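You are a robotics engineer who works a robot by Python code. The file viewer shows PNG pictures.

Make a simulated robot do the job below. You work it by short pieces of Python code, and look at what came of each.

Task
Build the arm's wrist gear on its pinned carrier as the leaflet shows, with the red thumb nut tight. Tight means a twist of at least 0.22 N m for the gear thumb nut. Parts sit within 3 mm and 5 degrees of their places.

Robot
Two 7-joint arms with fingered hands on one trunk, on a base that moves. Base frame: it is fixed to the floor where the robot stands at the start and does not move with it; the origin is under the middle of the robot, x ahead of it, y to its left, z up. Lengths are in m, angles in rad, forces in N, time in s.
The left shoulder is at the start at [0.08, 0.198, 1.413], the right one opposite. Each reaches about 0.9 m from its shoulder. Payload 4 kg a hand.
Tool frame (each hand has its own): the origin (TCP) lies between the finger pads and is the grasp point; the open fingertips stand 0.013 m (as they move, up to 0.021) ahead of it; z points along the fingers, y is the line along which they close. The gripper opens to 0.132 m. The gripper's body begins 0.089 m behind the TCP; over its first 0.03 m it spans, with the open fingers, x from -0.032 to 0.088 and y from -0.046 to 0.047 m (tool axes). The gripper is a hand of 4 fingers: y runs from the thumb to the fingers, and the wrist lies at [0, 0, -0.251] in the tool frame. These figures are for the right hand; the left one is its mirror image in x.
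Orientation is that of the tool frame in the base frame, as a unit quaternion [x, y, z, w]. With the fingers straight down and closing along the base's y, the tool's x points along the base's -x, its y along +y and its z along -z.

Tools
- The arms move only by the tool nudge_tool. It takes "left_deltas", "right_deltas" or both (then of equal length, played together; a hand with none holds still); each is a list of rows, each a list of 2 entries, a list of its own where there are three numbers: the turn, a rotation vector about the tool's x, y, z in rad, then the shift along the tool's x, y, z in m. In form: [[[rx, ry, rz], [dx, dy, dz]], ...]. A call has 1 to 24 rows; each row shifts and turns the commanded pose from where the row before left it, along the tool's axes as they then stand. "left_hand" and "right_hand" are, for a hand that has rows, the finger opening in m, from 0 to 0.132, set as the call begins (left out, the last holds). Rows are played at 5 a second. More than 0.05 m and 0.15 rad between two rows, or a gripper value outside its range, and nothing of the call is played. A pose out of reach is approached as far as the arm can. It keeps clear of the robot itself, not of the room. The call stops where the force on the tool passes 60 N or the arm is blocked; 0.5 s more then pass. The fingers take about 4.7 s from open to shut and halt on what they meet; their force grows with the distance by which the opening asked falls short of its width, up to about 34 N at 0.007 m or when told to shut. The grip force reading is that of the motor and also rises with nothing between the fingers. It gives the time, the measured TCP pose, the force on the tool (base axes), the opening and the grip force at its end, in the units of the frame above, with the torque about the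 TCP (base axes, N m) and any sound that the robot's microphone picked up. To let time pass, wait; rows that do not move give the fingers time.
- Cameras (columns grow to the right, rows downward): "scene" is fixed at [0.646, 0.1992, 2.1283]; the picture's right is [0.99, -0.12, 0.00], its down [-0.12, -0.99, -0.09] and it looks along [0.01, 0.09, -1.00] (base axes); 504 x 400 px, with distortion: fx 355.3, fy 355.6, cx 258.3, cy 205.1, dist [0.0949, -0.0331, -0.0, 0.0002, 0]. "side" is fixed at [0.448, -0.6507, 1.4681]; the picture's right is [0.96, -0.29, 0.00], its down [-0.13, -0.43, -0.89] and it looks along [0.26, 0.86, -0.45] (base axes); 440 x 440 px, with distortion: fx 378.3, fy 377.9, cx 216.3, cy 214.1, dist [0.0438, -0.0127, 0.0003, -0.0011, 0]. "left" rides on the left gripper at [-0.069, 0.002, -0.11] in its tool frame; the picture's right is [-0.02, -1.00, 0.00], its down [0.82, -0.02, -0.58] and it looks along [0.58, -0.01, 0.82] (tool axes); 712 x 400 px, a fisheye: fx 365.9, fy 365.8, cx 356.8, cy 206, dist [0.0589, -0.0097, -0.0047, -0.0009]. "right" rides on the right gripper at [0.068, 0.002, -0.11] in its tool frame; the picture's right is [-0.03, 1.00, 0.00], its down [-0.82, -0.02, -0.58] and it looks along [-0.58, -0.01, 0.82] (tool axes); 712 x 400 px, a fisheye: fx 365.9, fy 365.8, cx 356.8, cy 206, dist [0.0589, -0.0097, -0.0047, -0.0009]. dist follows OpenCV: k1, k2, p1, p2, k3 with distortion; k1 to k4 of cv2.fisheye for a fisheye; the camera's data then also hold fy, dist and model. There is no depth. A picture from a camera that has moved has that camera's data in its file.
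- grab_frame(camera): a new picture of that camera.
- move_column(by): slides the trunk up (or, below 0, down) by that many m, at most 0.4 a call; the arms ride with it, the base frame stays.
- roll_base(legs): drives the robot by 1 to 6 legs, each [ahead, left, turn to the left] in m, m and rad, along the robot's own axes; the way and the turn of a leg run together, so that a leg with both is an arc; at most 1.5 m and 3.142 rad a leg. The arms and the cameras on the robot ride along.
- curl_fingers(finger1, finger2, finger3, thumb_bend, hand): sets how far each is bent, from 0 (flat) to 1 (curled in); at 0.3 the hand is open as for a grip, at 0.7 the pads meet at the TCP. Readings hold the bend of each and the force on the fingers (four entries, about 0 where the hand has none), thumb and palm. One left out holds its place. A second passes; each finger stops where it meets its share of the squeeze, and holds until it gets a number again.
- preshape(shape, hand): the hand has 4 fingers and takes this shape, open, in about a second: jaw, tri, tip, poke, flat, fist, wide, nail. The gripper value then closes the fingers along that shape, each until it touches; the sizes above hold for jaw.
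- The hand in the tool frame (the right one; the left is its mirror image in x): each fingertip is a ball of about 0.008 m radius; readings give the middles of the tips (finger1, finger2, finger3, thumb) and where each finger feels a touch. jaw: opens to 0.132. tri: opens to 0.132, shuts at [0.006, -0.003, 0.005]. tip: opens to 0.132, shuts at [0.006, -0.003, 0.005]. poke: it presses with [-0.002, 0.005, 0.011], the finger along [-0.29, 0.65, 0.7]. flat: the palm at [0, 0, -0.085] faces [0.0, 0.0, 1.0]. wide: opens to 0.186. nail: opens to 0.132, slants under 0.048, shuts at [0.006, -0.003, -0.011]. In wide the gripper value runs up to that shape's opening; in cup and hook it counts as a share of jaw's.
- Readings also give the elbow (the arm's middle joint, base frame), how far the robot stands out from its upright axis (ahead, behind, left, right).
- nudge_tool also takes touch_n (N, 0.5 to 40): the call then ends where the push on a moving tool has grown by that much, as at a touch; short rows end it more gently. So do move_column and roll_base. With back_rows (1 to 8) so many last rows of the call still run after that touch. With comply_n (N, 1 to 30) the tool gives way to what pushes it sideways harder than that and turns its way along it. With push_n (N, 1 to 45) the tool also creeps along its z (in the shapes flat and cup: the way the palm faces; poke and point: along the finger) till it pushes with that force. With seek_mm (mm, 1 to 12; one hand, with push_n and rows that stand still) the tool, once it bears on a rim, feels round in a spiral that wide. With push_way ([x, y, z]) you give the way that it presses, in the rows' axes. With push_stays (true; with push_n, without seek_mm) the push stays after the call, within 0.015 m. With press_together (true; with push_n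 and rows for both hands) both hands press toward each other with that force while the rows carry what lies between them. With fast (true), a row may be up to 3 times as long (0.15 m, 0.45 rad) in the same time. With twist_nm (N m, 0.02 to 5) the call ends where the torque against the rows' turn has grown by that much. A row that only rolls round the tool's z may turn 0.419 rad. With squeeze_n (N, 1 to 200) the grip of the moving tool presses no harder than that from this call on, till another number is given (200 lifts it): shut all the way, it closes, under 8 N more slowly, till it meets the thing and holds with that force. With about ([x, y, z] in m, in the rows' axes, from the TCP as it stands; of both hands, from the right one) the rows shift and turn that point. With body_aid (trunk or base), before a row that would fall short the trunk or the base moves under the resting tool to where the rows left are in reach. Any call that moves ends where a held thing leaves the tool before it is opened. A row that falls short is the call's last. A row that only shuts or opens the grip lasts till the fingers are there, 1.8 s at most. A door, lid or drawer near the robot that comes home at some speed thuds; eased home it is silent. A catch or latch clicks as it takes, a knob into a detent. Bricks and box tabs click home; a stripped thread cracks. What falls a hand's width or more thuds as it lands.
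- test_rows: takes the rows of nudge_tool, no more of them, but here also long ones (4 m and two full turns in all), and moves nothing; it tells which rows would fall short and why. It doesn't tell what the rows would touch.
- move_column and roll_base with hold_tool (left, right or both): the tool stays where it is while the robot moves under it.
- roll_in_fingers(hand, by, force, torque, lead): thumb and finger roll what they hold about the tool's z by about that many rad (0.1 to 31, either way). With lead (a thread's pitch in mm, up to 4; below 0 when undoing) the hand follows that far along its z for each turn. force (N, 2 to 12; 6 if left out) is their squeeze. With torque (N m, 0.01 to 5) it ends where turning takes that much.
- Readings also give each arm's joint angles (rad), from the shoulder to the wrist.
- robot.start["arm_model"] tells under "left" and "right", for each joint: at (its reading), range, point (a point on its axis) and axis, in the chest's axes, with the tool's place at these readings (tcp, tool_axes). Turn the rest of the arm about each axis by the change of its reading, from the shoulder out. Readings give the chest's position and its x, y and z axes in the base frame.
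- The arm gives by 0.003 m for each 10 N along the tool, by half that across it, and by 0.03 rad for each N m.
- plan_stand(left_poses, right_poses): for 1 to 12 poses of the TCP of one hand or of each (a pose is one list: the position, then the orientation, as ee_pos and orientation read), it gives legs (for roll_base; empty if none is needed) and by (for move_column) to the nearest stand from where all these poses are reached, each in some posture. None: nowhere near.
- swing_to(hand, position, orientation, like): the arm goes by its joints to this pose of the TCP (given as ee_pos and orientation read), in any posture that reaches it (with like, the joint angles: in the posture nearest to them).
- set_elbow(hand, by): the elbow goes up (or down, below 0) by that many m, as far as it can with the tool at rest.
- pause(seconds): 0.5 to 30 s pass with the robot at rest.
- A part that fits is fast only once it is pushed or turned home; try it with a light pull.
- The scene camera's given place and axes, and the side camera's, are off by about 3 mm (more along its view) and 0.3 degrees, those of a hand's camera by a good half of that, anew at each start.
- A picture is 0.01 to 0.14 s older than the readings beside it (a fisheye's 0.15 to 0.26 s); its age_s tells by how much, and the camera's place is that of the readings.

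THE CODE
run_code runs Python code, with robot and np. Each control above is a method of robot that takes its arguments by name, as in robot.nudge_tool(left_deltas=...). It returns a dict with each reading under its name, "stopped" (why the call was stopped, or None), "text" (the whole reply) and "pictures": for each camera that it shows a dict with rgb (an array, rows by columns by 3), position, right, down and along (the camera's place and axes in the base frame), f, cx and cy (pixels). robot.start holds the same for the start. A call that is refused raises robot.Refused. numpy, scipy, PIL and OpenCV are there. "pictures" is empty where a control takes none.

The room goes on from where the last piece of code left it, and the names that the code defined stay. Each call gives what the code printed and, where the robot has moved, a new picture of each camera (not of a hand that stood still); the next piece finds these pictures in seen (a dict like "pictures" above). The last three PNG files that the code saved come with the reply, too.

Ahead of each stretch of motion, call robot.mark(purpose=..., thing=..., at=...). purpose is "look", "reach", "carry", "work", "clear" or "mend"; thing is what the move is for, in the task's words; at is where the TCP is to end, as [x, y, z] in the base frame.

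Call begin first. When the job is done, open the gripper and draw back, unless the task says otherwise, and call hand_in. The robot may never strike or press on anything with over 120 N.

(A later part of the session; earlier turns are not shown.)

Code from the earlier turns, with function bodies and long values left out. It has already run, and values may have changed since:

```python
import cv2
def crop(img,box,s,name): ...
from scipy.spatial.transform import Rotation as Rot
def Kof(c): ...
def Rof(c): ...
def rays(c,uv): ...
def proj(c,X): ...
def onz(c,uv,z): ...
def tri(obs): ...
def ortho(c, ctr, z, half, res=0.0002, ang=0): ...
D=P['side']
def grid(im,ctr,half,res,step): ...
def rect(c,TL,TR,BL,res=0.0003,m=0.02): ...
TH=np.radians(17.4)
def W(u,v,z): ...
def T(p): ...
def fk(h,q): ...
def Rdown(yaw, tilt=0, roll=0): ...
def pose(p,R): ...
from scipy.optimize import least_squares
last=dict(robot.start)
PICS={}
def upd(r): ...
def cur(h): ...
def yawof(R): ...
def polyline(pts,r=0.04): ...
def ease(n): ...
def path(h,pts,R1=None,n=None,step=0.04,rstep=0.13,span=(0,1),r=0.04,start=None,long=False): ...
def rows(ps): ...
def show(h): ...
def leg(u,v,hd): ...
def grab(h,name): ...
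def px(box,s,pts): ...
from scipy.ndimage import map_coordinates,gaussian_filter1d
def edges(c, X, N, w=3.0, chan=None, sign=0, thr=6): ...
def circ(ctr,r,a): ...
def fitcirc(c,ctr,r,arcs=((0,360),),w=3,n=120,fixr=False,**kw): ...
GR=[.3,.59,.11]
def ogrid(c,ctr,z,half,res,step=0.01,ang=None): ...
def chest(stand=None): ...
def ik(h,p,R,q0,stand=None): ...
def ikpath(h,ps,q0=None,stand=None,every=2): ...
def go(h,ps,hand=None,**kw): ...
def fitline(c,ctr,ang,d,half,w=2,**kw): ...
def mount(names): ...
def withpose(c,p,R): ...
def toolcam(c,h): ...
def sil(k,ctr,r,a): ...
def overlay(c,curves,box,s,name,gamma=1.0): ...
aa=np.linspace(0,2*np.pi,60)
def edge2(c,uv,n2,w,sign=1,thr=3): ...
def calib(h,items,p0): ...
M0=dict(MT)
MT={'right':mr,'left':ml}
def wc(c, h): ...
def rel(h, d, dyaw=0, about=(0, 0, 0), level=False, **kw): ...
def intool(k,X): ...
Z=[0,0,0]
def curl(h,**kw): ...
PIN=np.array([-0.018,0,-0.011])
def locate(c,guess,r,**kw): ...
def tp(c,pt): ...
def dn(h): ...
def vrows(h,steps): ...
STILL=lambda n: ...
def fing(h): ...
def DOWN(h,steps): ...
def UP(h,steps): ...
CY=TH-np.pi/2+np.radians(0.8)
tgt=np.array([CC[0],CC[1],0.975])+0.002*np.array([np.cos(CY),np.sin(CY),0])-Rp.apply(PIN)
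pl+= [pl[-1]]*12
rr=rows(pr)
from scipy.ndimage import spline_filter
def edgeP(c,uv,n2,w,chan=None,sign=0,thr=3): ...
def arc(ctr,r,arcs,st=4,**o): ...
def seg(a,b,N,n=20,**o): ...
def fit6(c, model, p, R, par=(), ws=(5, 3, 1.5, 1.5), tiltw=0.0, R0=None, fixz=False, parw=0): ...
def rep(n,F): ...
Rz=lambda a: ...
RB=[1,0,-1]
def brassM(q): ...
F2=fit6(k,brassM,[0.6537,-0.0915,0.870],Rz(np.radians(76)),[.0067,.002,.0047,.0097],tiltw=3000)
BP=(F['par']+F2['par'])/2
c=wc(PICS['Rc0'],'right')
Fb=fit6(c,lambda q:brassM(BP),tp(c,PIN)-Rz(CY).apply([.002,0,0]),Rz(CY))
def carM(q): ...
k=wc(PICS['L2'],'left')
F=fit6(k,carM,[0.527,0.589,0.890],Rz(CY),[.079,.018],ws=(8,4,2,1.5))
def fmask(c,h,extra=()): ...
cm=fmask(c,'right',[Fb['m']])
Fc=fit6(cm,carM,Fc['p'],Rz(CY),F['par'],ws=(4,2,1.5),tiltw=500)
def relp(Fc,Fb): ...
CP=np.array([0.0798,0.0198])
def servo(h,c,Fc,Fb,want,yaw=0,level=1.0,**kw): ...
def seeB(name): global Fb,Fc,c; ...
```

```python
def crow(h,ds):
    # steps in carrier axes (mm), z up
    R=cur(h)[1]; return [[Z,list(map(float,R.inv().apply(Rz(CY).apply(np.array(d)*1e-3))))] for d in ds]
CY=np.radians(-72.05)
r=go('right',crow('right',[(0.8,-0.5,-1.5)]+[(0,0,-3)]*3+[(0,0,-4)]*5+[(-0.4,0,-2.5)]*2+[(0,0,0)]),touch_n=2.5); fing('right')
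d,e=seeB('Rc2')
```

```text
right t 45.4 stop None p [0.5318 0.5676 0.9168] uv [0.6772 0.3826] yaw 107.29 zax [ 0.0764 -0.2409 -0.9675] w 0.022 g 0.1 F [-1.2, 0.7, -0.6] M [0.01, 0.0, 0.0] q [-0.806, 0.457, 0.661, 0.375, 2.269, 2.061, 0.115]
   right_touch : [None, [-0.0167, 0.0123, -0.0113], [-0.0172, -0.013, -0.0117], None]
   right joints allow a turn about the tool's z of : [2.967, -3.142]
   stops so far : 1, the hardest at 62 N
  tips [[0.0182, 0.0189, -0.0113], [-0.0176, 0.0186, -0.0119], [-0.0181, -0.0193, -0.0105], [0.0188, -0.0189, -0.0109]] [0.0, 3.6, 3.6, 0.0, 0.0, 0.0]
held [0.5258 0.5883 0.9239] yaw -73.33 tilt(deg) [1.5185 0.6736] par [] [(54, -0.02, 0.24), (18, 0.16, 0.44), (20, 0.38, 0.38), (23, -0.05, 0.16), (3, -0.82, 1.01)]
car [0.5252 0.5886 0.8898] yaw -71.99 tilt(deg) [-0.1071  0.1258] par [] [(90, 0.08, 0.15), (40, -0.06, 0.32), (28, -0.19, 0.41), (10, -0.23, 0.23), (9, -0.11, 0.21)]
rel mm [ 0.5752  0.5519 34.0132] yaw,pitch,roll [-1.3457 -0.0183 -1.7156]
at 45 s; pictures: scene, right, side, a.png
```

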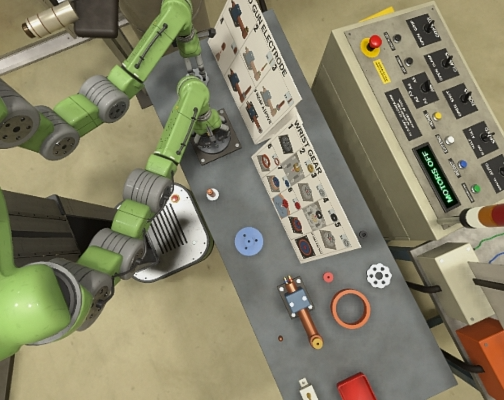

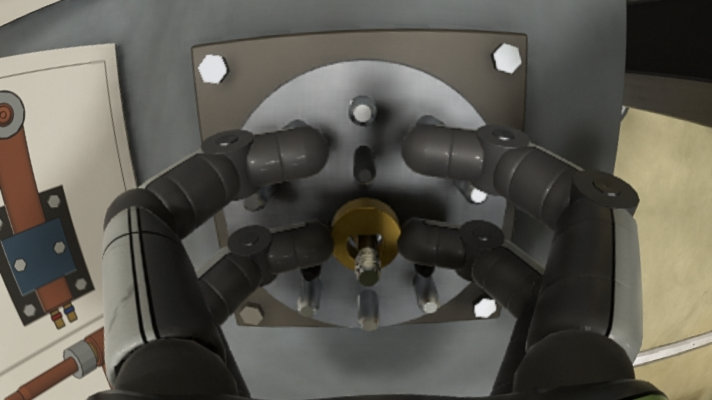

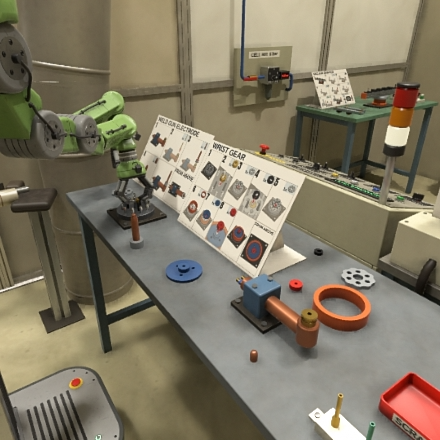

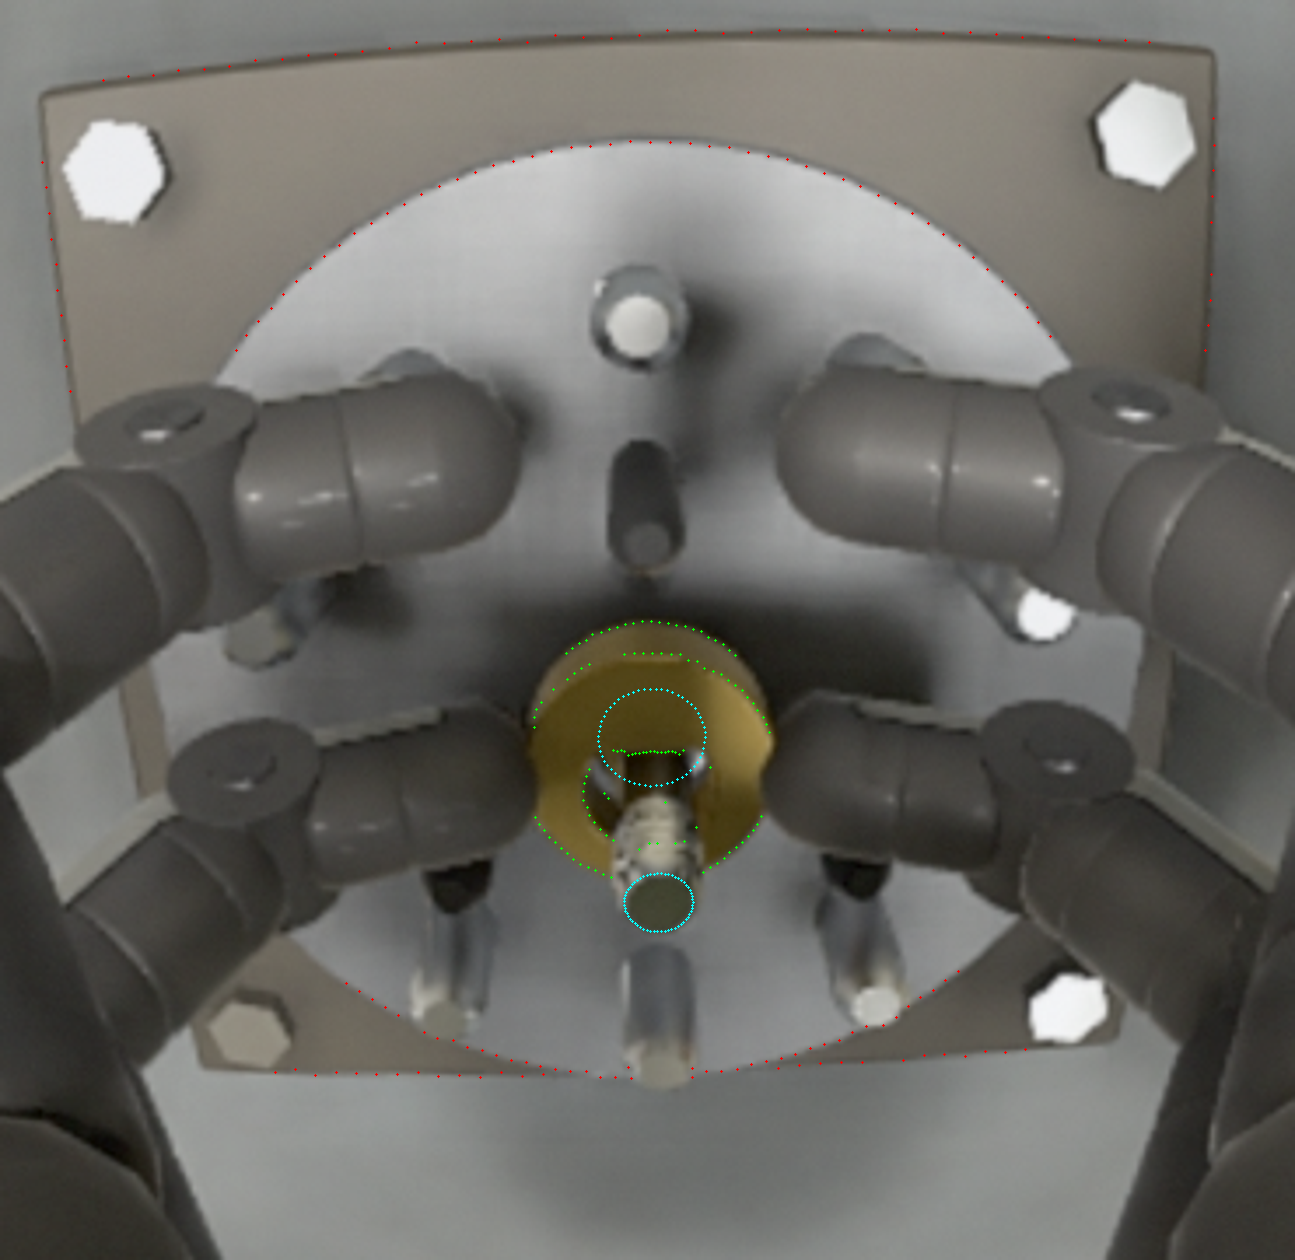

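```python
r=go('right',crow('right',[(-0.5,-0.4,-1.0)]+[(0,0,-1.2)]*8+[(0,0,0)]*2),touch_n=2.0); fing('right')
d,e=seeB('Rc3')
```

```text
right t 48.0 stop None p [0.5314 0.5678 0.9064] uv [0.6769 0.3829] yaw 107.23 zax [ 0.0751 -0.2427 -0.9672] w 0.0213 g 0.0 F [-0.8, -0.2, -0.6] M [-0.02, 0.01, -0.03] q [-0.808, 0.476, 0.614, 0.377, 2.288, 2.026, 0.14]
   left_mean force : [-0.37, 0.14, 0.0]
   right_mean force : [-0.2, 0.21, -0.19]
   right_touch : [None, [-0.0173, 0.0136, -0.0093], [-0.0173, -0.0123, -0.0108], None]
   right joints allow a turn about the tool's z of : [2.967, -3.142]
   stops so far : 1, the hardest at 62 N
  tips [[0.0182, 0.0189, -0.0113], [-0.0182, 0.0189, -0.0109], [-0.0181, -0.0193, -0.0105], [0.0188, -0.0189, -0.0109]] [0.1, 4.2, 4.1, 0.0, 0.0, 0.0]
held [0.525  0.5879 0.9134] yaw -71.95 tilt(deg) [-0.7218  0.0363] par [] [(59, 0.04, 0.28), (21, -0.31, 0.51), (20, -0.11, 0.15), (23, 0.04, 0.14), 0]
car [0.5249 0.5883 0.8905] yaw -72.09 tilt(deg) [-0.1361  0.2425] par [] [(84, 0.12, 0.18), (40, -0.09, 0.33), (26, -0.33, 0.36), (10, -0.22, 0.22), (11, -0.59, 0.59)]
rel mm [ 0.4239 -0.0228 22.914 ] yaw,pitch,roll [0.1323 0.016  0.6208]
at 48 s; pictures: scene, right, side, a.png
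```

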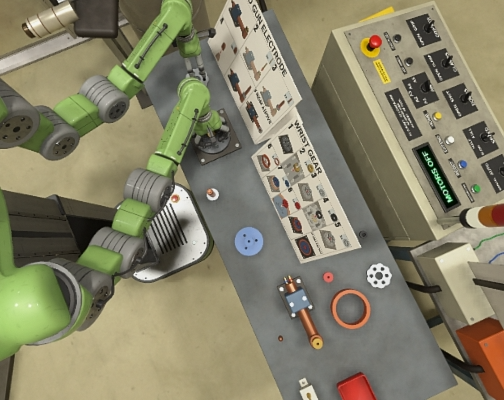

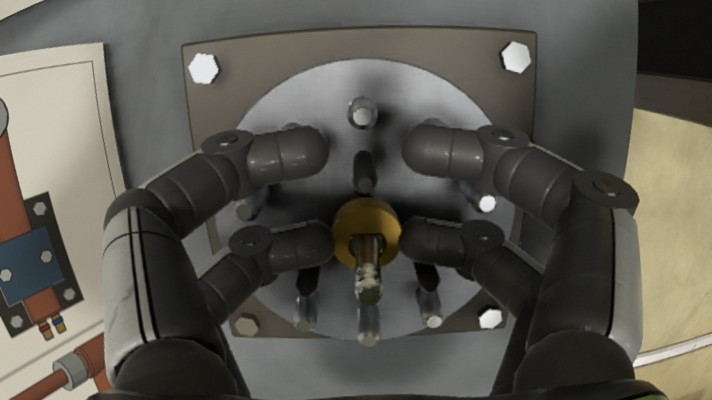

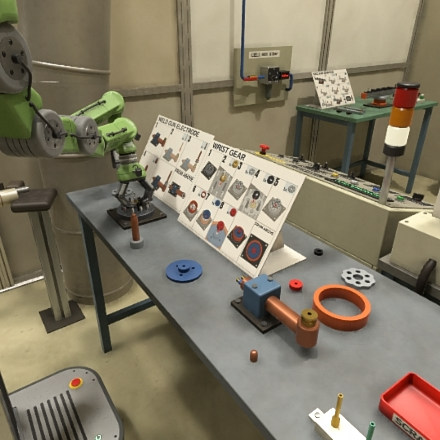

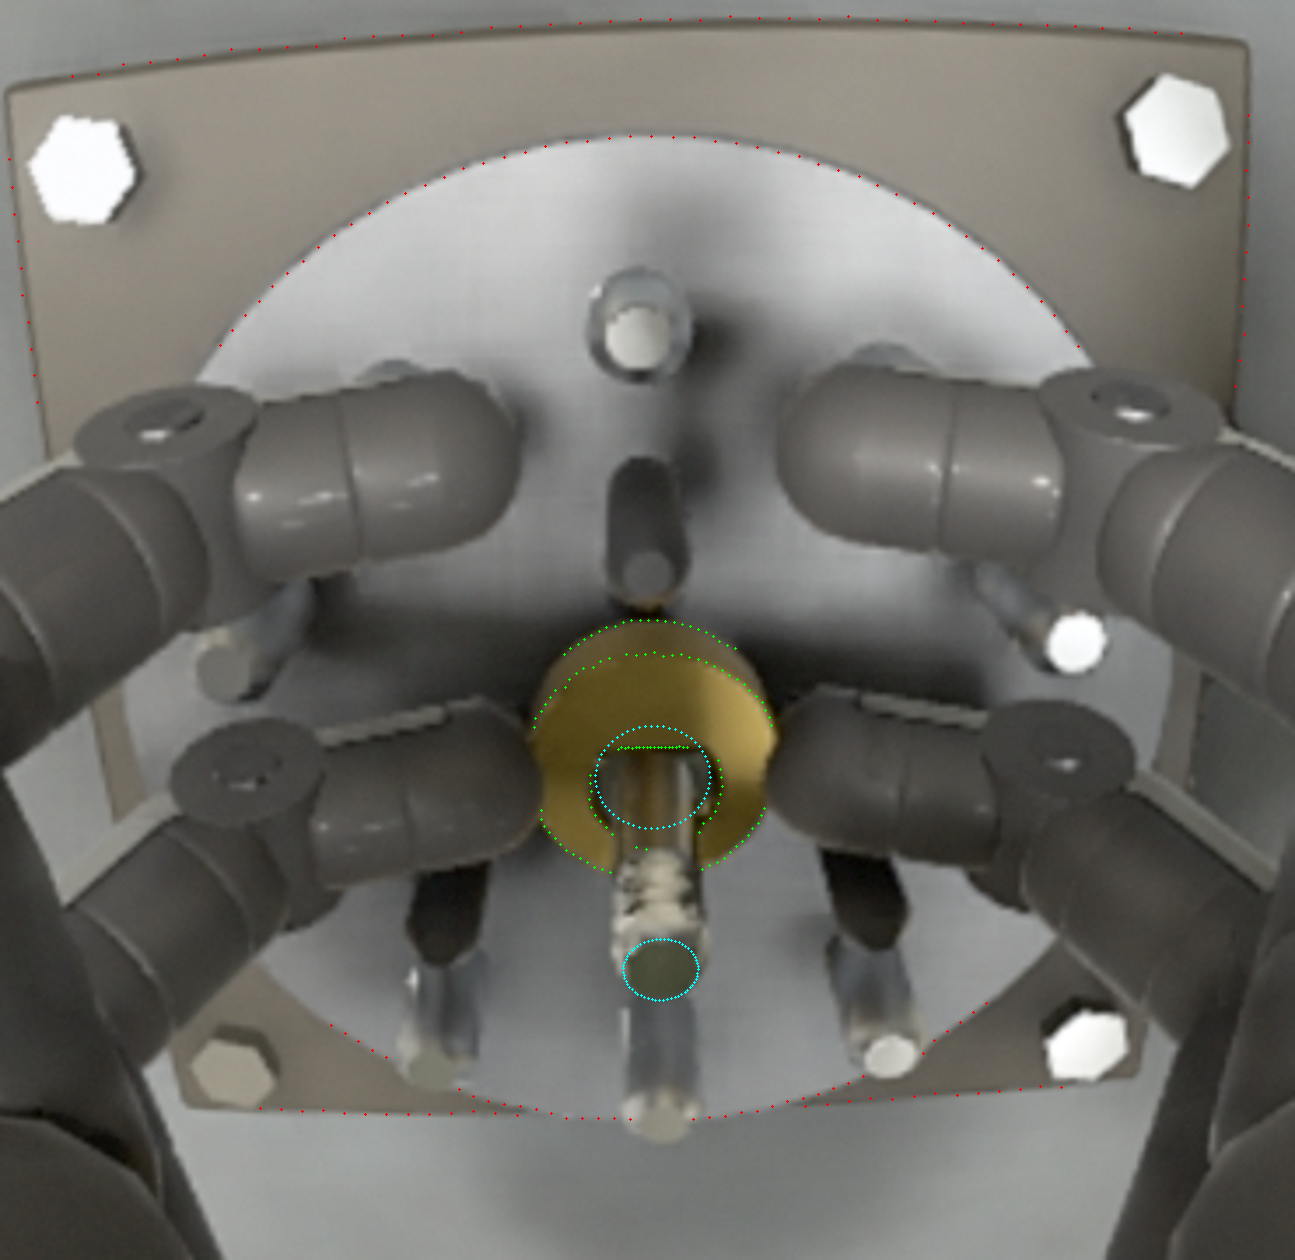

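```python
robot.mark(purpose='clear',thing='brass cam',at=list(W(0.56,0.05,1.05)))
r=go('right',STILL(3),0.029); fing('right')
c=wc(grab('right','Rc4'),'right')
Fc=fit6(fmask(c,'right',[Fb['m']]),lambda q:carM(CP),Fc['p'],Fc['R'],ws=(6,3,2,1.5),tiltw=200,R0=Rz(0)); rep('car',Fc)
overlay(c,[proj(c,Fc['p']+Fc['R'].apply(circ([0.002,0,0.0095],0.013,aa)[0]))],(280,140,450,330),6,'a.png',0.6)
```

```text
right t 49.1 stop None p [0.5312 0.5675 0.9051] uv [0.6766 0.3827] yaw 107.29 zax [ 0.0764 -0.2409 -0.9675] w 0.0282 g 0.0 F [0.1, -0.5, 0.9] M [0.02, 0.02, 0.03] q [-0.808, 0.475, 0.613, 0.379, 2.29, 2.025, 0.141]
   left_mean force : [0.09, 0.0, -0.06]
   right_mean force : [-0.07, 0.14, -0.1]
   right joints allow a turn about the tool's z of : [2.967, -3.142]
   stops so far : 1, the hardest at 62 N
  tips [[0.0184, 0.022, -0.0112], [-0.018, 0.0217, -0.0109], [-0.0181, -0.0224, -0.0114], [0.0179, -0.0228, -0.0111]] [0.0, 0.0, 0.0, 0.1, 0.1, 0.1]
car [0.5247 0.5887 0.8894] yaw -71.97 tilt(deg) [-0.0849  0.1724] par [] [(87, 0.1, 0.16), (40, -0.03, 0.26), (28, -0.25, 0.34), (10, -0.36, 0.44), (10, -0.17, 0.17)]
at 49 s; pictures: scene, right, side, a.png
```

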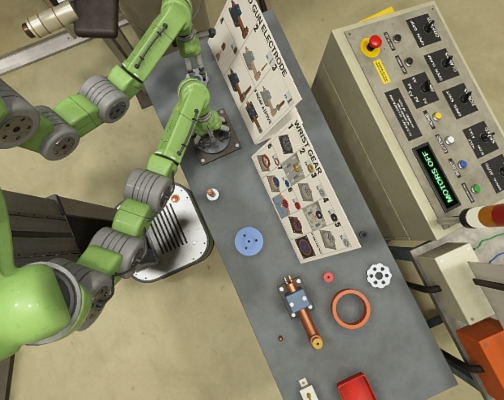

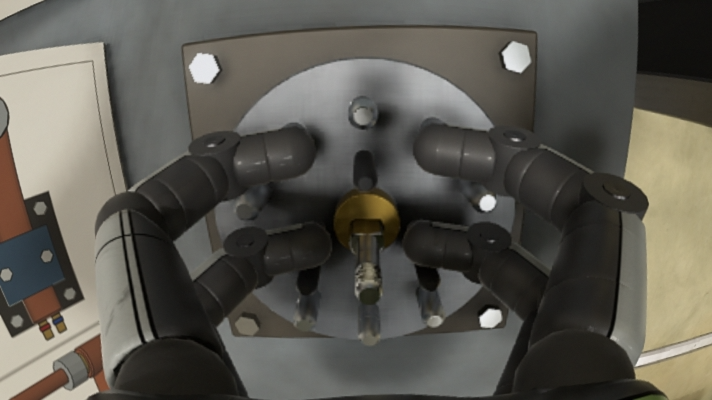

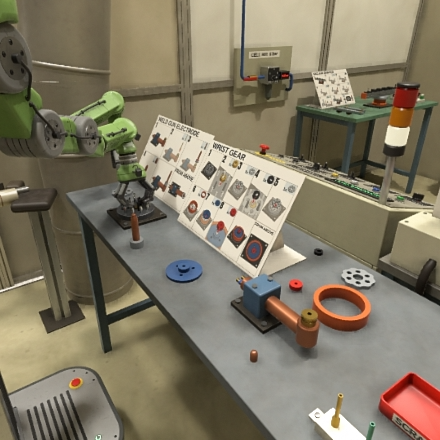

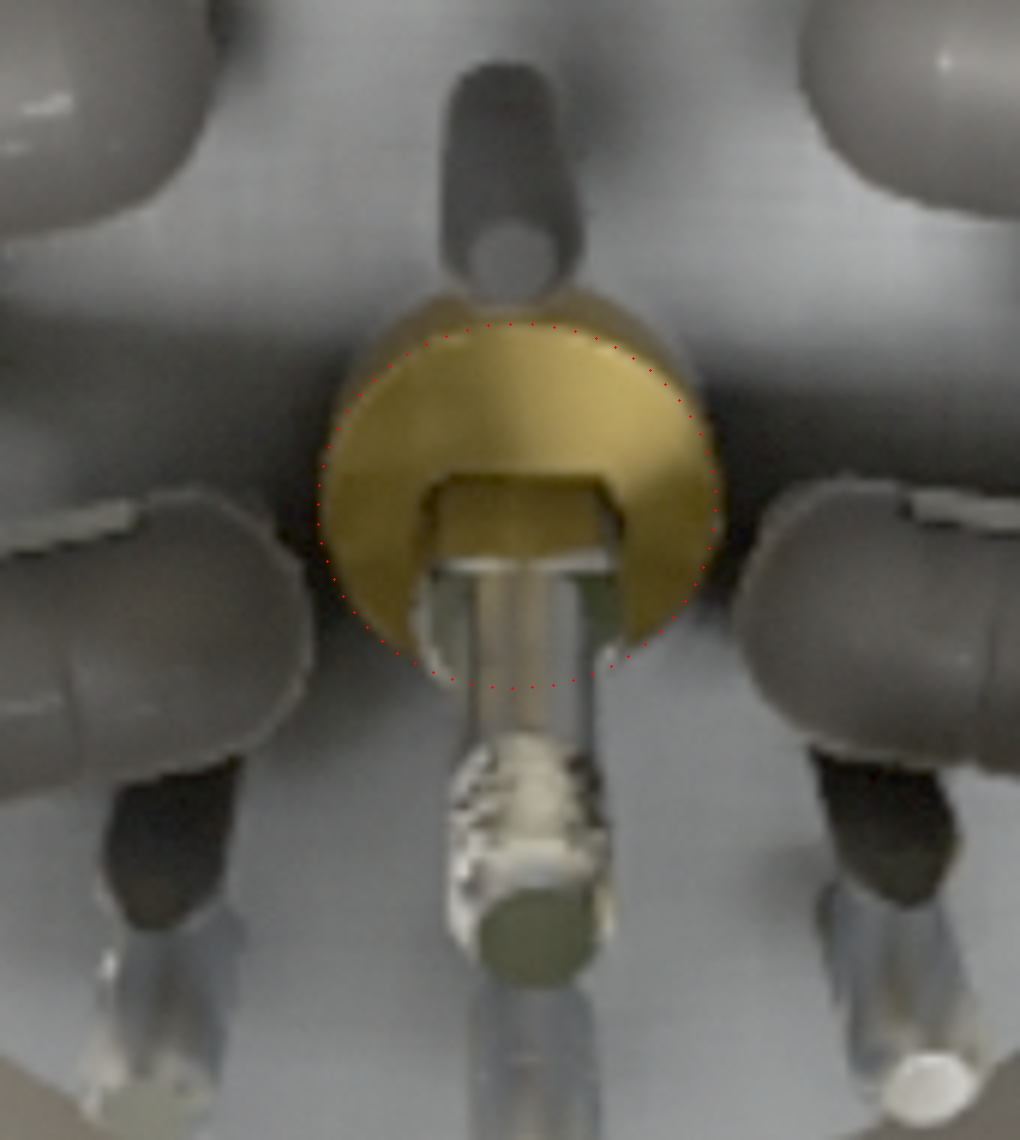

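```python
cl=wc(grab('left','Ld1'),'left')
f=fitcirc(cl,onz(cl,[(408,127)],0.869)[0],0.0133,w=5,chan=GR,sign=1);print(f[:4])
a=np.radians(np.arange(0,360,1.)); X,N=circ(f[0],0.0405,a); e,ok,_=edges(cl,X,N,7,GR,-1); Q=onz(cl,e,0.869)-f[0]
ang=np.arctan2(Q[:,1],Q[:,0])[ok]; rad=np.hypot(Q[:,0],Q[:,1])[ok]
s=least_squares(lambda x:x[0]-x[1]*np.cos(9*(ang-x[4]))+x[2]*np.cos(18*(ang-x[4]))+x[3]*np.cos(27*(ang-x[4]))+x[5]*np.cos(ang)+x[6]*np.sin(ang)-rad,[.04,.002,0,0,np.radians(-65),0,0],loss='cauchy',f_scale=2e-4)
print(s.x*1e3,np.degrees(s.x[4]),np.std(s.fun))
DO=s.x[:4].copy()
def drad(a,q=None): q=DO if q is None else q; return q[0]-q[1]*np.cos(9*a)+q[2]*np.cos(18*a)+q[3]*np.cos(27*a)
def doutline(z=0,st=2,dr=0):
    a=np.radians(np.arange(0,360,st)); P_=lambda a:np.c_[drad(a)*np.cos(a),drad(a)*np.sin(a),0*a+z]
    t=P_(a+1e-4)-P_(a); t/=np.linalg.norm(t,axis=1,keepdims=True); N=np.c_[t[:,1],-t[:,0],0*a]; return P_(a)+dr*N,N
def discM(q,sg=1):
    dr,rb,rh=q
    return [doutline(dr=dr)+(dict(sign=-sg),),arc([0,0,0],rb,((0,360),),6,sign=sg)]+[arc([.026*np.cos(b),.026*np.sin(b),0],rh,((0,360),),12,sign=sg) for b in np.radians(np.arange(0,360,60))]
Fd=fit6(cl,discM,f[0],Rz(s.x[4]),[0,.0133,.0065],ws=(3,2,1.5)); rep('disc',Fd)
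k=wc(PICS['L2'],'left'); F=fit6(k,discM,[0.494,0.806,0.869],Rz(s.x[4]),[0,.0133,.0065],ws=(5,3,2,1.5)); rep('disc',F)
overlay(cl,[Fd['e'],Fd['m']],(320,40,500,205),6,'a.png')
crop(D['rgb'],(240,190,340,290),10,'b.png')
for nm,uv in dict(a=(697,137),b=(568,57),c=(560,70),d=(487,102),e=(480,240)).items(): print(nm,T(onz(D,px((190,235),6,uv),0.867)))
```

```text
(array([0.4932, 0.8052, 0.869 ]), np.float64(0.013120838467052991), np.float64(9.35269535338604e-05), 120)
[   40.643      1.9859    -0.1726     0.0196 -1139.1695     0.0277     0.0404] -65.26960613895542 0.0001404557455830405
disc [0.4931 0.8052 0.8687] yaw -65.30 tilt(deg) [-0.2893 -0.0765] par [ 0.0934 13.1568  6.3576] [(180, 0.02, 0.13), (60, -0.02, 0.18), (30, 0.04, 0.12), (30, -0.01, 0.19), (30, 0.05, 0.16), (30, 0.03, 0.21), (30, -0.02, 0.18), (30, -0.07, 0.11)]
disc [0.4928 0.805  0.8669] yaw -65.26 tilt(deg) [-0.0919 -0.1333] par [ 0.0461 13.1987  6.3204] [(180, -0.0, 0.08), (60, 0.0, 0.07), (30, 0.01, 0.09), (30, -0.0, 0.06), (30, -0.06, 0.08), (30, 0.02, 0.06), (30, 0.07, 0.1), (30, 0.01, 0.07)]
a [[ 0.9668 -0.1358  0.867 ]]
b [[ 0.9673 -0.0462  0.867 ]]
c [[ 0.9551 -0.0533  0.867 ]]
d [[ 0.9042 -0.0555  0.867 ]]
e [[ 0.8241 -0.141   0.867 ]]
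at 49 s; pictures: a.png, b.png
```

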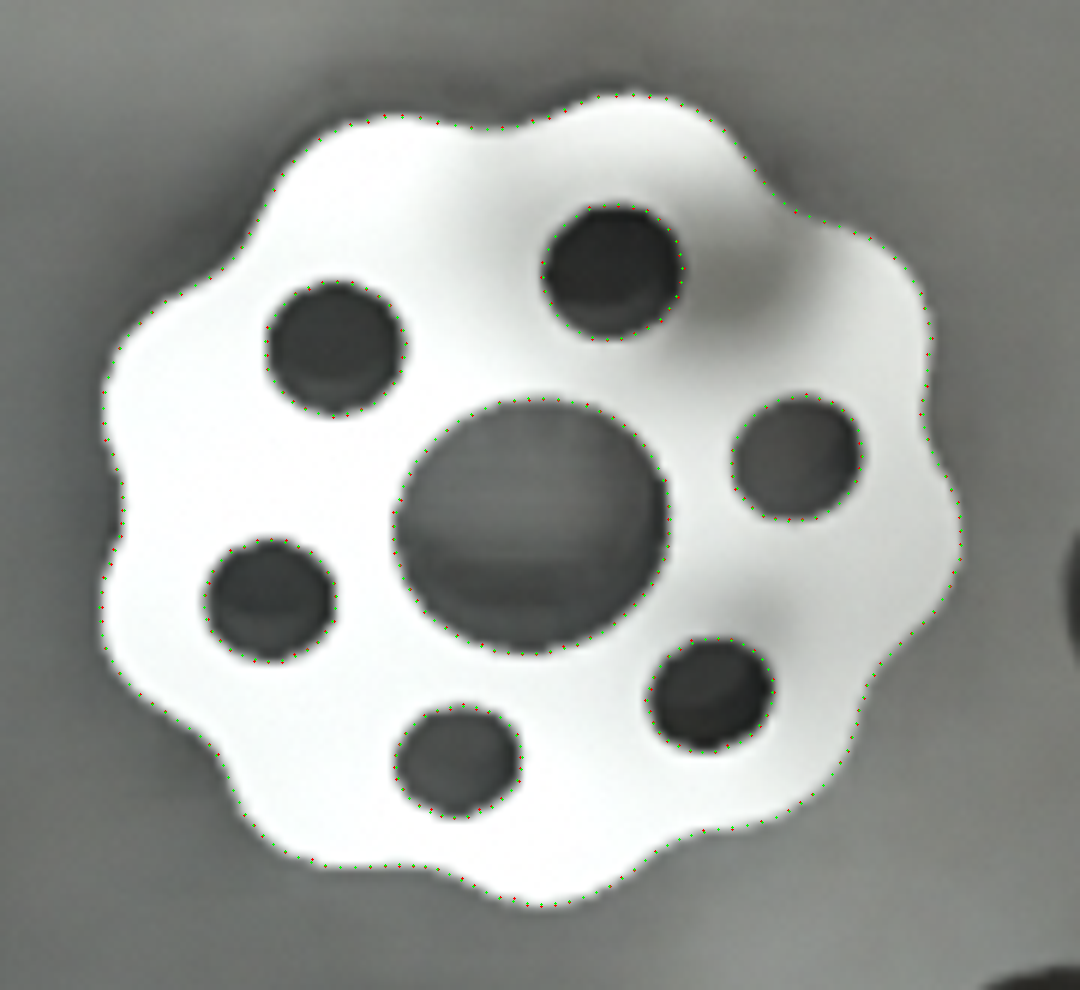

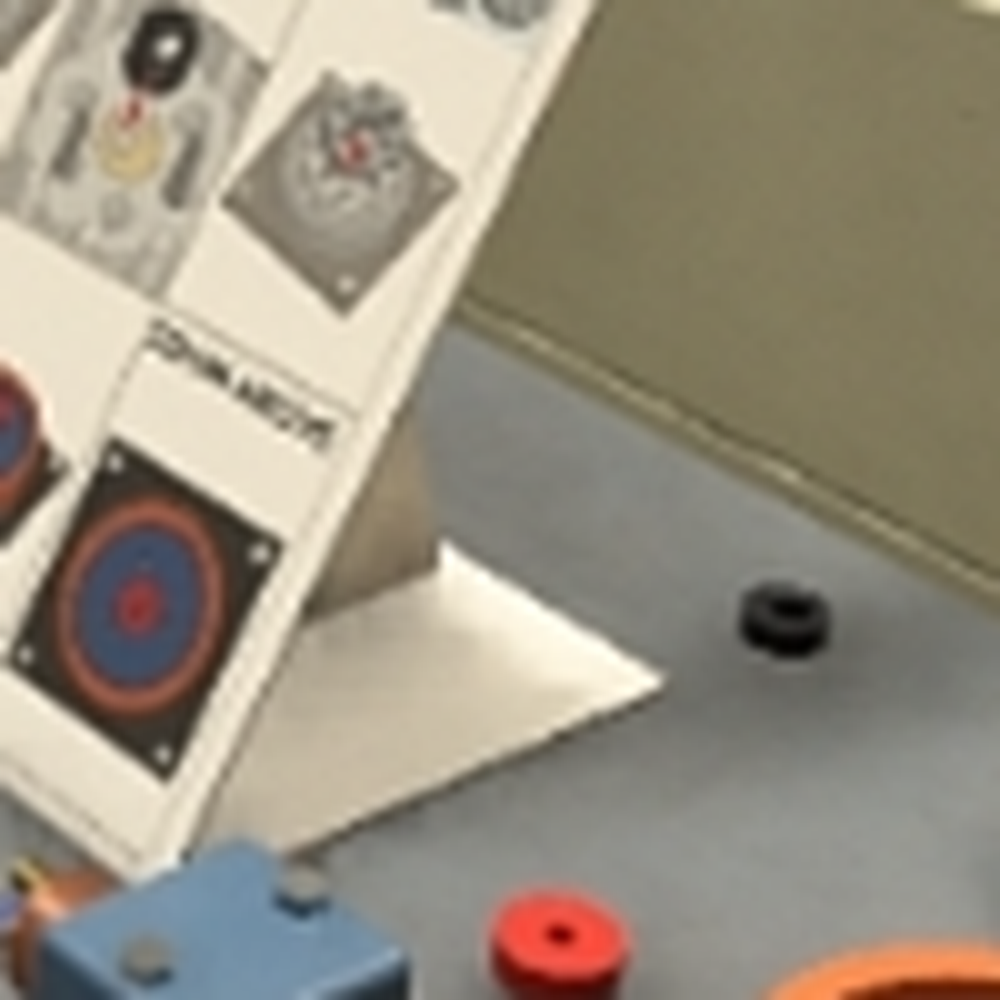

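```python
print(T(onz(cl,[(167,14)],0.862)),T(onz(wc(PICS['Rc0'],'right'),[(163,51),(175,150)],0.866)))
DP=np.array([0.00007,0.01318,0.00634])
Rg=Rdown(np.radians(-65.3)); PINL=np.array([0.018,0,0.005]); GOFF=np.array([-0.001,0,0])
tl=Fd['p']+Fd['R'].apply(GOFF)-Rg.apply(PINL)+[0,0,0.018]
p,R=cur('left')
pl=path('left',[[tl[0],tl[1],p[2]-0.02],tl],Rg,n=13,span=(0,0.85),r=0.03); pl=[pl[0]]*4+pl
p,R=cur('right')
pr=path('right',[p+[0,0,0.12],W(0.665,0.19,1.035)],Rdown(TH+np.radians(85),0),n=len(pl)-1,span=(0.3,1),r=0.055)
print(np.array([T(a) for a,b in pr])[::2])
t=robot.test_rows(left_deltas=rows(pl),right_deltas=rows(pr))['text']; print(t)
if 'every row' in t:
    robot.mark(purpose='reach',thing='first lobed disc',at=list(tl-[0,0,0.018]))
    r=upd(robot.nudge_tool(left_deltas=rows(pl)+STILL(1),right_deltas=rows(pr)+STILL(1))); show('right');show('left');fing('left')
    cl=wc(grab('left','Ld2'),'left')
    Fd=fit6(fmask(cl,'left'),lambda q:discM(DP),Fd['p'],Fd['R'],ws=(8,5,3,1.5)); rep('disc',Fd)
    print(Fd['R'].inv().apply(tp(cl,PINL)-Fd['p']))
    overlay(cl,[Fd['e'],Fd['m']],(180,20,550,300),3.5,'a.png')
```

```text
[[0.8033 0.7398 0.862 ]] [[0.8068 0.3168 0.866 ]
 [0.8044 0.384  0.866 ]]
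[[0.6766 0.3827 0.9051]
 [0.6766 0.3827 0.9252]
 [0.6766 0.3827 0.9642]
 [0.6762 0.3759 1.0022]
 [0.6744 0.3459 1.0252]
 [0.6721 0.3072 1.029 ]
 [0.6697 0.2683 1.031 ]
 [0.6674 0.2295 1.033 ]
 [0.6654 0.1964 1.0347]]
every row is in reach
left fingertips at the last pose, as now bent (base frame): [[0.559, 0.797, 0.885], [0.544, 0.83, 0.885], [0.439, 0.782, 0.885], [0.454, 0.749, 0.885]]
right fingertips at the last pose, as now bent (base frame): [[0.559, 0.359, 1.047], [0.551, 0.394, 1.047], [0.594, 0.403, 1.047], [0.603, 0.368, 1.047]]
right t 53.5 stop None p [0.5759 0.3808 1.0361] uv [0.6634 0.1912] yaw 102.18 zax [-0.0013 -0.0016 -1.    ] w 0.0282 g 0.1 F [0.3, 0.0, -0.5] M [0.01, 0.02, -0.03] q [-0.36, -0.52, 1.681, 0.71, 2.246, 2.382, -0.442]
left t 53.5 stop None p [0.4991 0.7905 0.8917] uv [0.7127 0.6051] yaw -65.35 zax [-0.0077 -0.0046 -1.    ] w 0.0963 g 0.2 F [-0.4, -0.1, -0.4] M [-0.01, 0.02, 0.01] q [0.361, 0.023, 0.637, 1.061, 0.74, -2.142, 0.503]
  tips [[-0.0175, 0.057, 0.005], [0.0184, 0.0573, 0.0049], [0.0185, -0.0575, 0.0042], [-0.0176, -0.0578, 0.0043]] [0.1, 0.0, 0.1, 0.0, 0.1, 0.1]
disc [0.4923 0.8069 0.8687] yaw -65.26 tilt(deg) [-0.1735  0.347 ] par [] [(177, 0.06, 0.14), (60, -0.2, 0.23), (30, -0.32, 0.32), (30, -0.22, 0.23), (30, -0.15, 0.19), (30, -0.0, 0.21), (30, -0.23, 0.23), (30, -0.28, 0.28)]
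[-0.     -0.0005  0.0175]
at 54 s; pictures: scene, right, left, side, a.png
```

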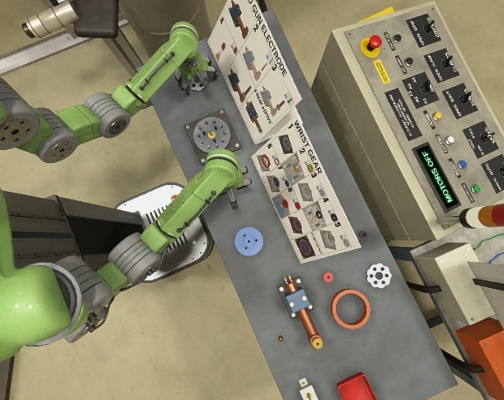

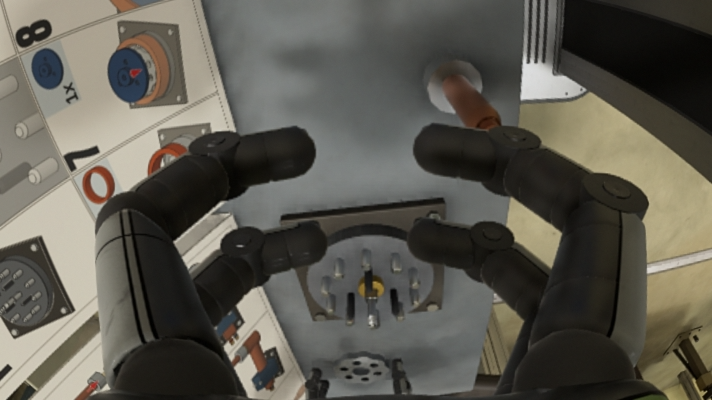

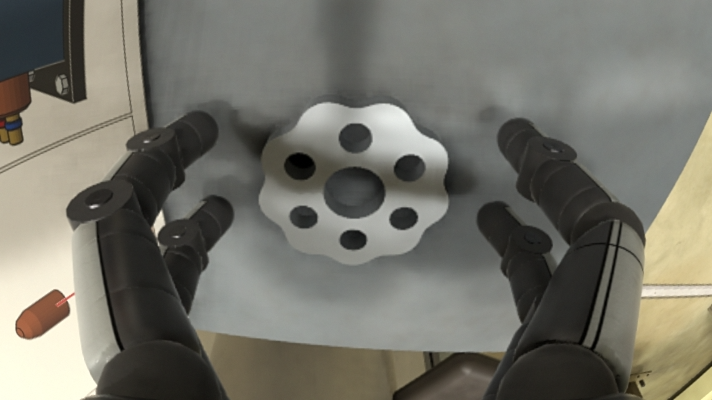

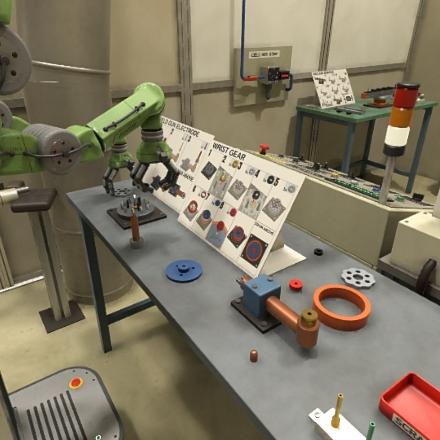

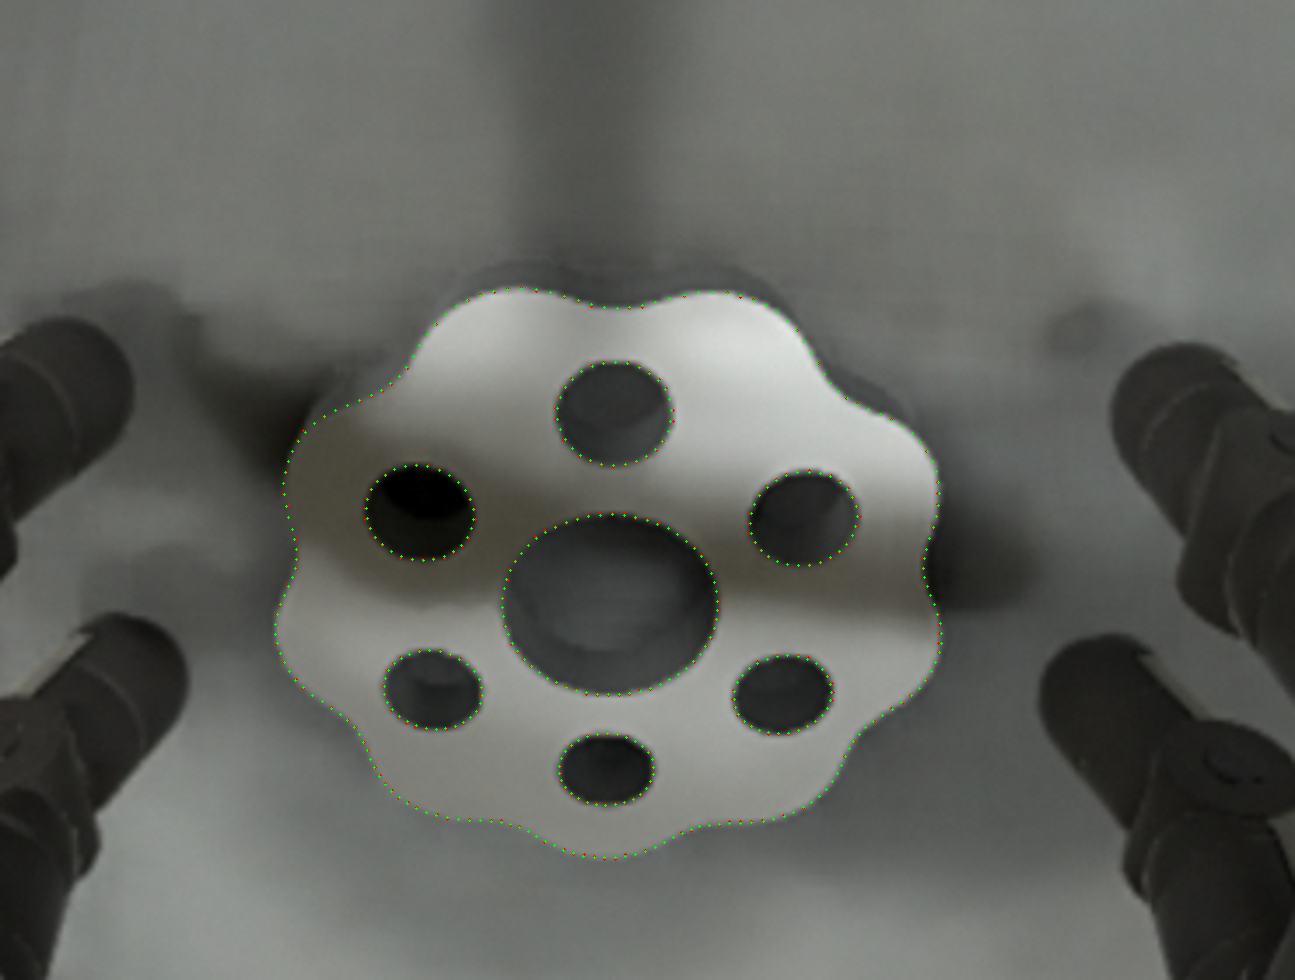

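```python
it=[('Ps_l',(-.018,-.074,.005),(140,250)),('Ps_l',(-.018,.074,.005),(-70,40)),('Ps_l',(.018,-.074,.005),(150,250)),('Ps_l',(.018,.074,.005),(-70,30))]
for n in('Ld1','Ld2'):
    it+=[(n,(-.018,-.0574,.0048),(140,260)),(n,(-.018,.0574,.0048),(-80,45)),(n,(.018,-.0574,.0048),(140,260)),(n,(.018,.0574,.0048),(-80,45))]
sv=MT['left']; MT['left']=M0['left']; ml=calib('left',it,sv[0]); MT['left']=ml
cl=wc(PICS['Ld2'],'left')
Fd=fit6(fmask(cl,'left'),lambda q:discM(DP),Fd['p'],Fd['R'],ws=(8,5,3,1.5)); rep('disc',Fd)
o=Fd['R'].inv().apply(tp(cl,PINL)-Fd['p']); print(o)
d=Fd['R'].apply(GOFF-o); d[2]=-(o[2]-0.003); print(d); assert -0.02<d[2]<0 and np.hypot(*d[:2])<0.003
r=go('left',rel('left',d,step=0.006))
r=go('left',DOWN('left',[0.002,0,0,0]),push_n=3); fing('left')
cl=wc(grab('left','Ld3'),'left')
Fd=fit6(fmask(cl,'left'),lambda q:discM(DP),Fd['p'],Fd['R'],ws=(8,5,3,1.5)); rep('disc',Fd)
o=Fd['R'].inv().apply(tp(cl,PINL)-Fd['p']); print(o)
```

```text
[ -68.0252    2.1483 -109.088     8.011     0.0931    1.197     0.8561] [(28, 0.16, 0.12), (28, 0.02, 0.07), (25, 0.07, 0.25), (25, 0.03, 0.24), (30, -0.21, 0.19), (32, -0.03, 0.14), (30, 0.08, 0.14), (32, 0.04, 0.13), (30, -0.17, 0.17), (32, -0.09, 0.14), (30, 0.05, 0.15), (32, -0.01, 0.1)]
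disc [0.4924 0.8068 0.8696] yaw -65.21 tilt(deg) [-0.1127  0.3639] par [] [(177, 0.06, 0.14), (60, -0.2, 0.23), (30, -0.32, 0.32), (30, -0.22, 0.23), (30, -0.15, 0.19), (30, -0.0, 0.21), (30, -0.23, 0.23), (30, -0.28, 0.28)]
[-0.0002 -0.0006  0.0166]
[ 0.0003  0.0009 -0.0136]
left t 54.6 stop None p [0.4975 0.7908 0.8766] uv [0.7112 0.6058] yaw -65.35 zax [-0.0077 -0.0046 -1.    ] w 0.0963 g 0.0 F [0.5, 1.0, -0.4] M [0.01, -0.02, -0.01] q [0.363, 0.04, 0.599, 1.044, 0.707, -2.086, 0.468]
   left joints allow a turn about the tool's z of : [3.491, -2.618]
   stops so far : 1, the hardest at 62 N
left t 55.7 stop None p [0.4994 0.7918 0.8734] uv [0.7133 0.6062] yaw -65.35 zax [-0.0011 -0.0017 -1.    ] w 0.0991 g 0.1 F [-0.5, -1.0, 2.8] M [0.05, -0.15, -0.04] q [0.363, 0.042, 0.59, 1.044, 0.696, -2.065, 0.457]
   left_mean force : [-0.36, -0.56, 2.83]
   left_touch : [[-0.0195, 0.062, 0.0145], [0.0187, 0.0611, 0.0134], None, None]
   right_mean force : [0.01, 0.24, -0.06]
   left joints allow a turn about the tool's z of : [3.491, -2.618]
   stops so far : 1, the hardest at 62 N
  tips [[-0.0187, 0.0582, 0.0043], [0.0185, 0.0578, 0.0053], [0.0185, -0.0575, 0.0042], [-0.0176, -0.0578, 0.0043]] [1.8, 1.3, 0.0, 0.1, 0.0, 0.0]
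disc [0.4918 0.8058 0.8688] yaw -65.29 tilt(deg) [-0.1597  0.4174] par [] [(179, 0.06, 0.16), (60, -0.16, 0.17), (30, -0.35, 0.35), (30, -0.21, 0.21), (30, -0.15, 0.19), (30, -0.12, 0.14), (30, -0.19, 0.21), (30, -0.31, 0.31)]
[-0.0022  0.0006 -0.0002]
at 56 s; pictures: scene, left, side
```

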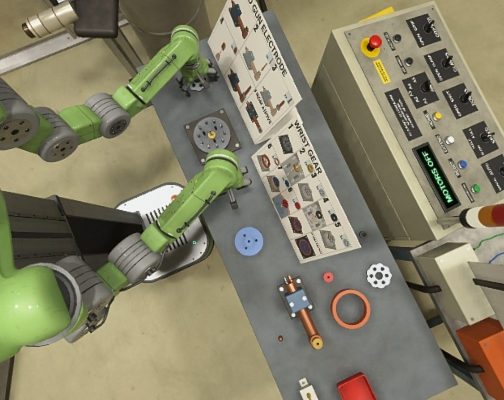

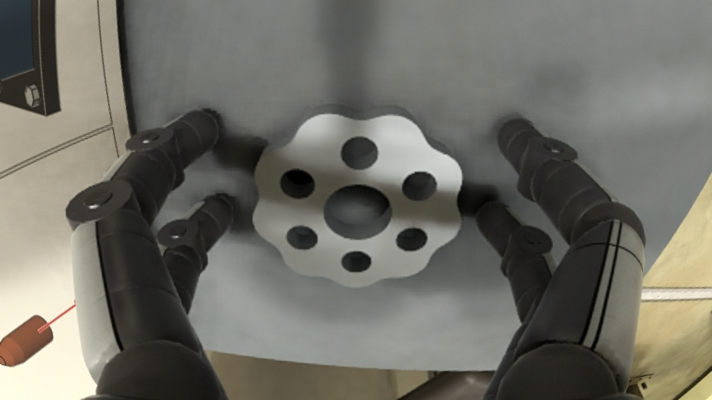

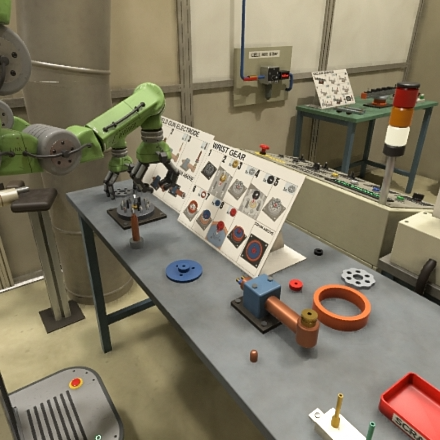

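```python
def seeD(name,held=False):
    global cl,Fd
    c0=cl; cl=wc(grab('left',name),'left'); p,R=Fd['p'],Fd['R']
    if held:
        dR=cl['tcp'][1]*c0['tcp'][1].inv(); p,R=cl['tcp'][0]+dR.apply(p-c0['tcp'][0]),dR*R
    Fd=fit6(fmask(cl,'left'),lambda q:discM(DP),p,R,ws=(8,5,3,1.5)); rep('disc',Fd)
    o=Fd['R'].inv().apply(tp(cl,PINL)-Fd['p']); print('grip in disc',o)
    overlay(cl,[Fd['e'],Fd['m']],(180,20,550,320),3.5,'a.png',0.7); return o
r=go('left',[[Z,[-0.001,0,0]]]+STILL(5),0.072,squeeze_n=20,push_n=3); fing('left')
o=seeD('Ld4')
ff=last['left_finger forces']
if min(ff[1],ff[2])>4 and o[2]<0.002:
    robot.mark(purpose='carry',thing='first lobed disc',at=[0.531,0.569,0.905])
    r=go('left',UP('left',[0.003,0.006,0.008,0.008])+STILL(3)); fing('left')
    o=seeD('Ld5',True)
```

```text
left t 57.4 stop None p [0.4991 0.7904 0.8742] uv [0.7126 0.605 ] yaw -65.35 zax [-0.0028 -0.0006 -1.    ] w 0.0746 g 0.1 F [-0.6, -0.6, 2.7] M [0.09, -0.02, 0.03] q [0.36, 0.04, 0.593, 1.044, 0.696, -2.068, 0.463]
   left_mean force : [0.03, 0.02, 3.08]
   left_touch : [None, [0.0193, 0.045, 0.0107], [0.0196, -0.0431, 0.0079], None]
   right_mean force : [-0.27, -0.05, -0.07]
   left joints allow a turn about the tool's z of : [3.491, -2.618]
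   stops so far : 1, the hardest at 62 N
  tips [[-0.0185, 0.0479, 0.0046], [0.018, 0.046, 0.0053], [0.0175, -0.047, 0.0047], [-0.0189, -0.0437, 0.0047]] [0.3, 2.9, 2.8, 0.0, 0.0, 0.0]
disc [0.4886 0.8107 0.8687] yaw -68.91 tilt(deg) [-0.1606  0.3634] par [] [(154, 0.05, 0.14), (58, -0.2, 0.25), (30, -0.35, 0.35), (30, -0.25, 0.25), (30, -0.14, 0.21), (30, -0.09, 0.17), (30, -0.2, 0.2), (30, -0.23, 0.23)]
grip in disc [0.0048 0.0019 0.0003]
at 57 s; pictures: scene, left, side, a.png
```

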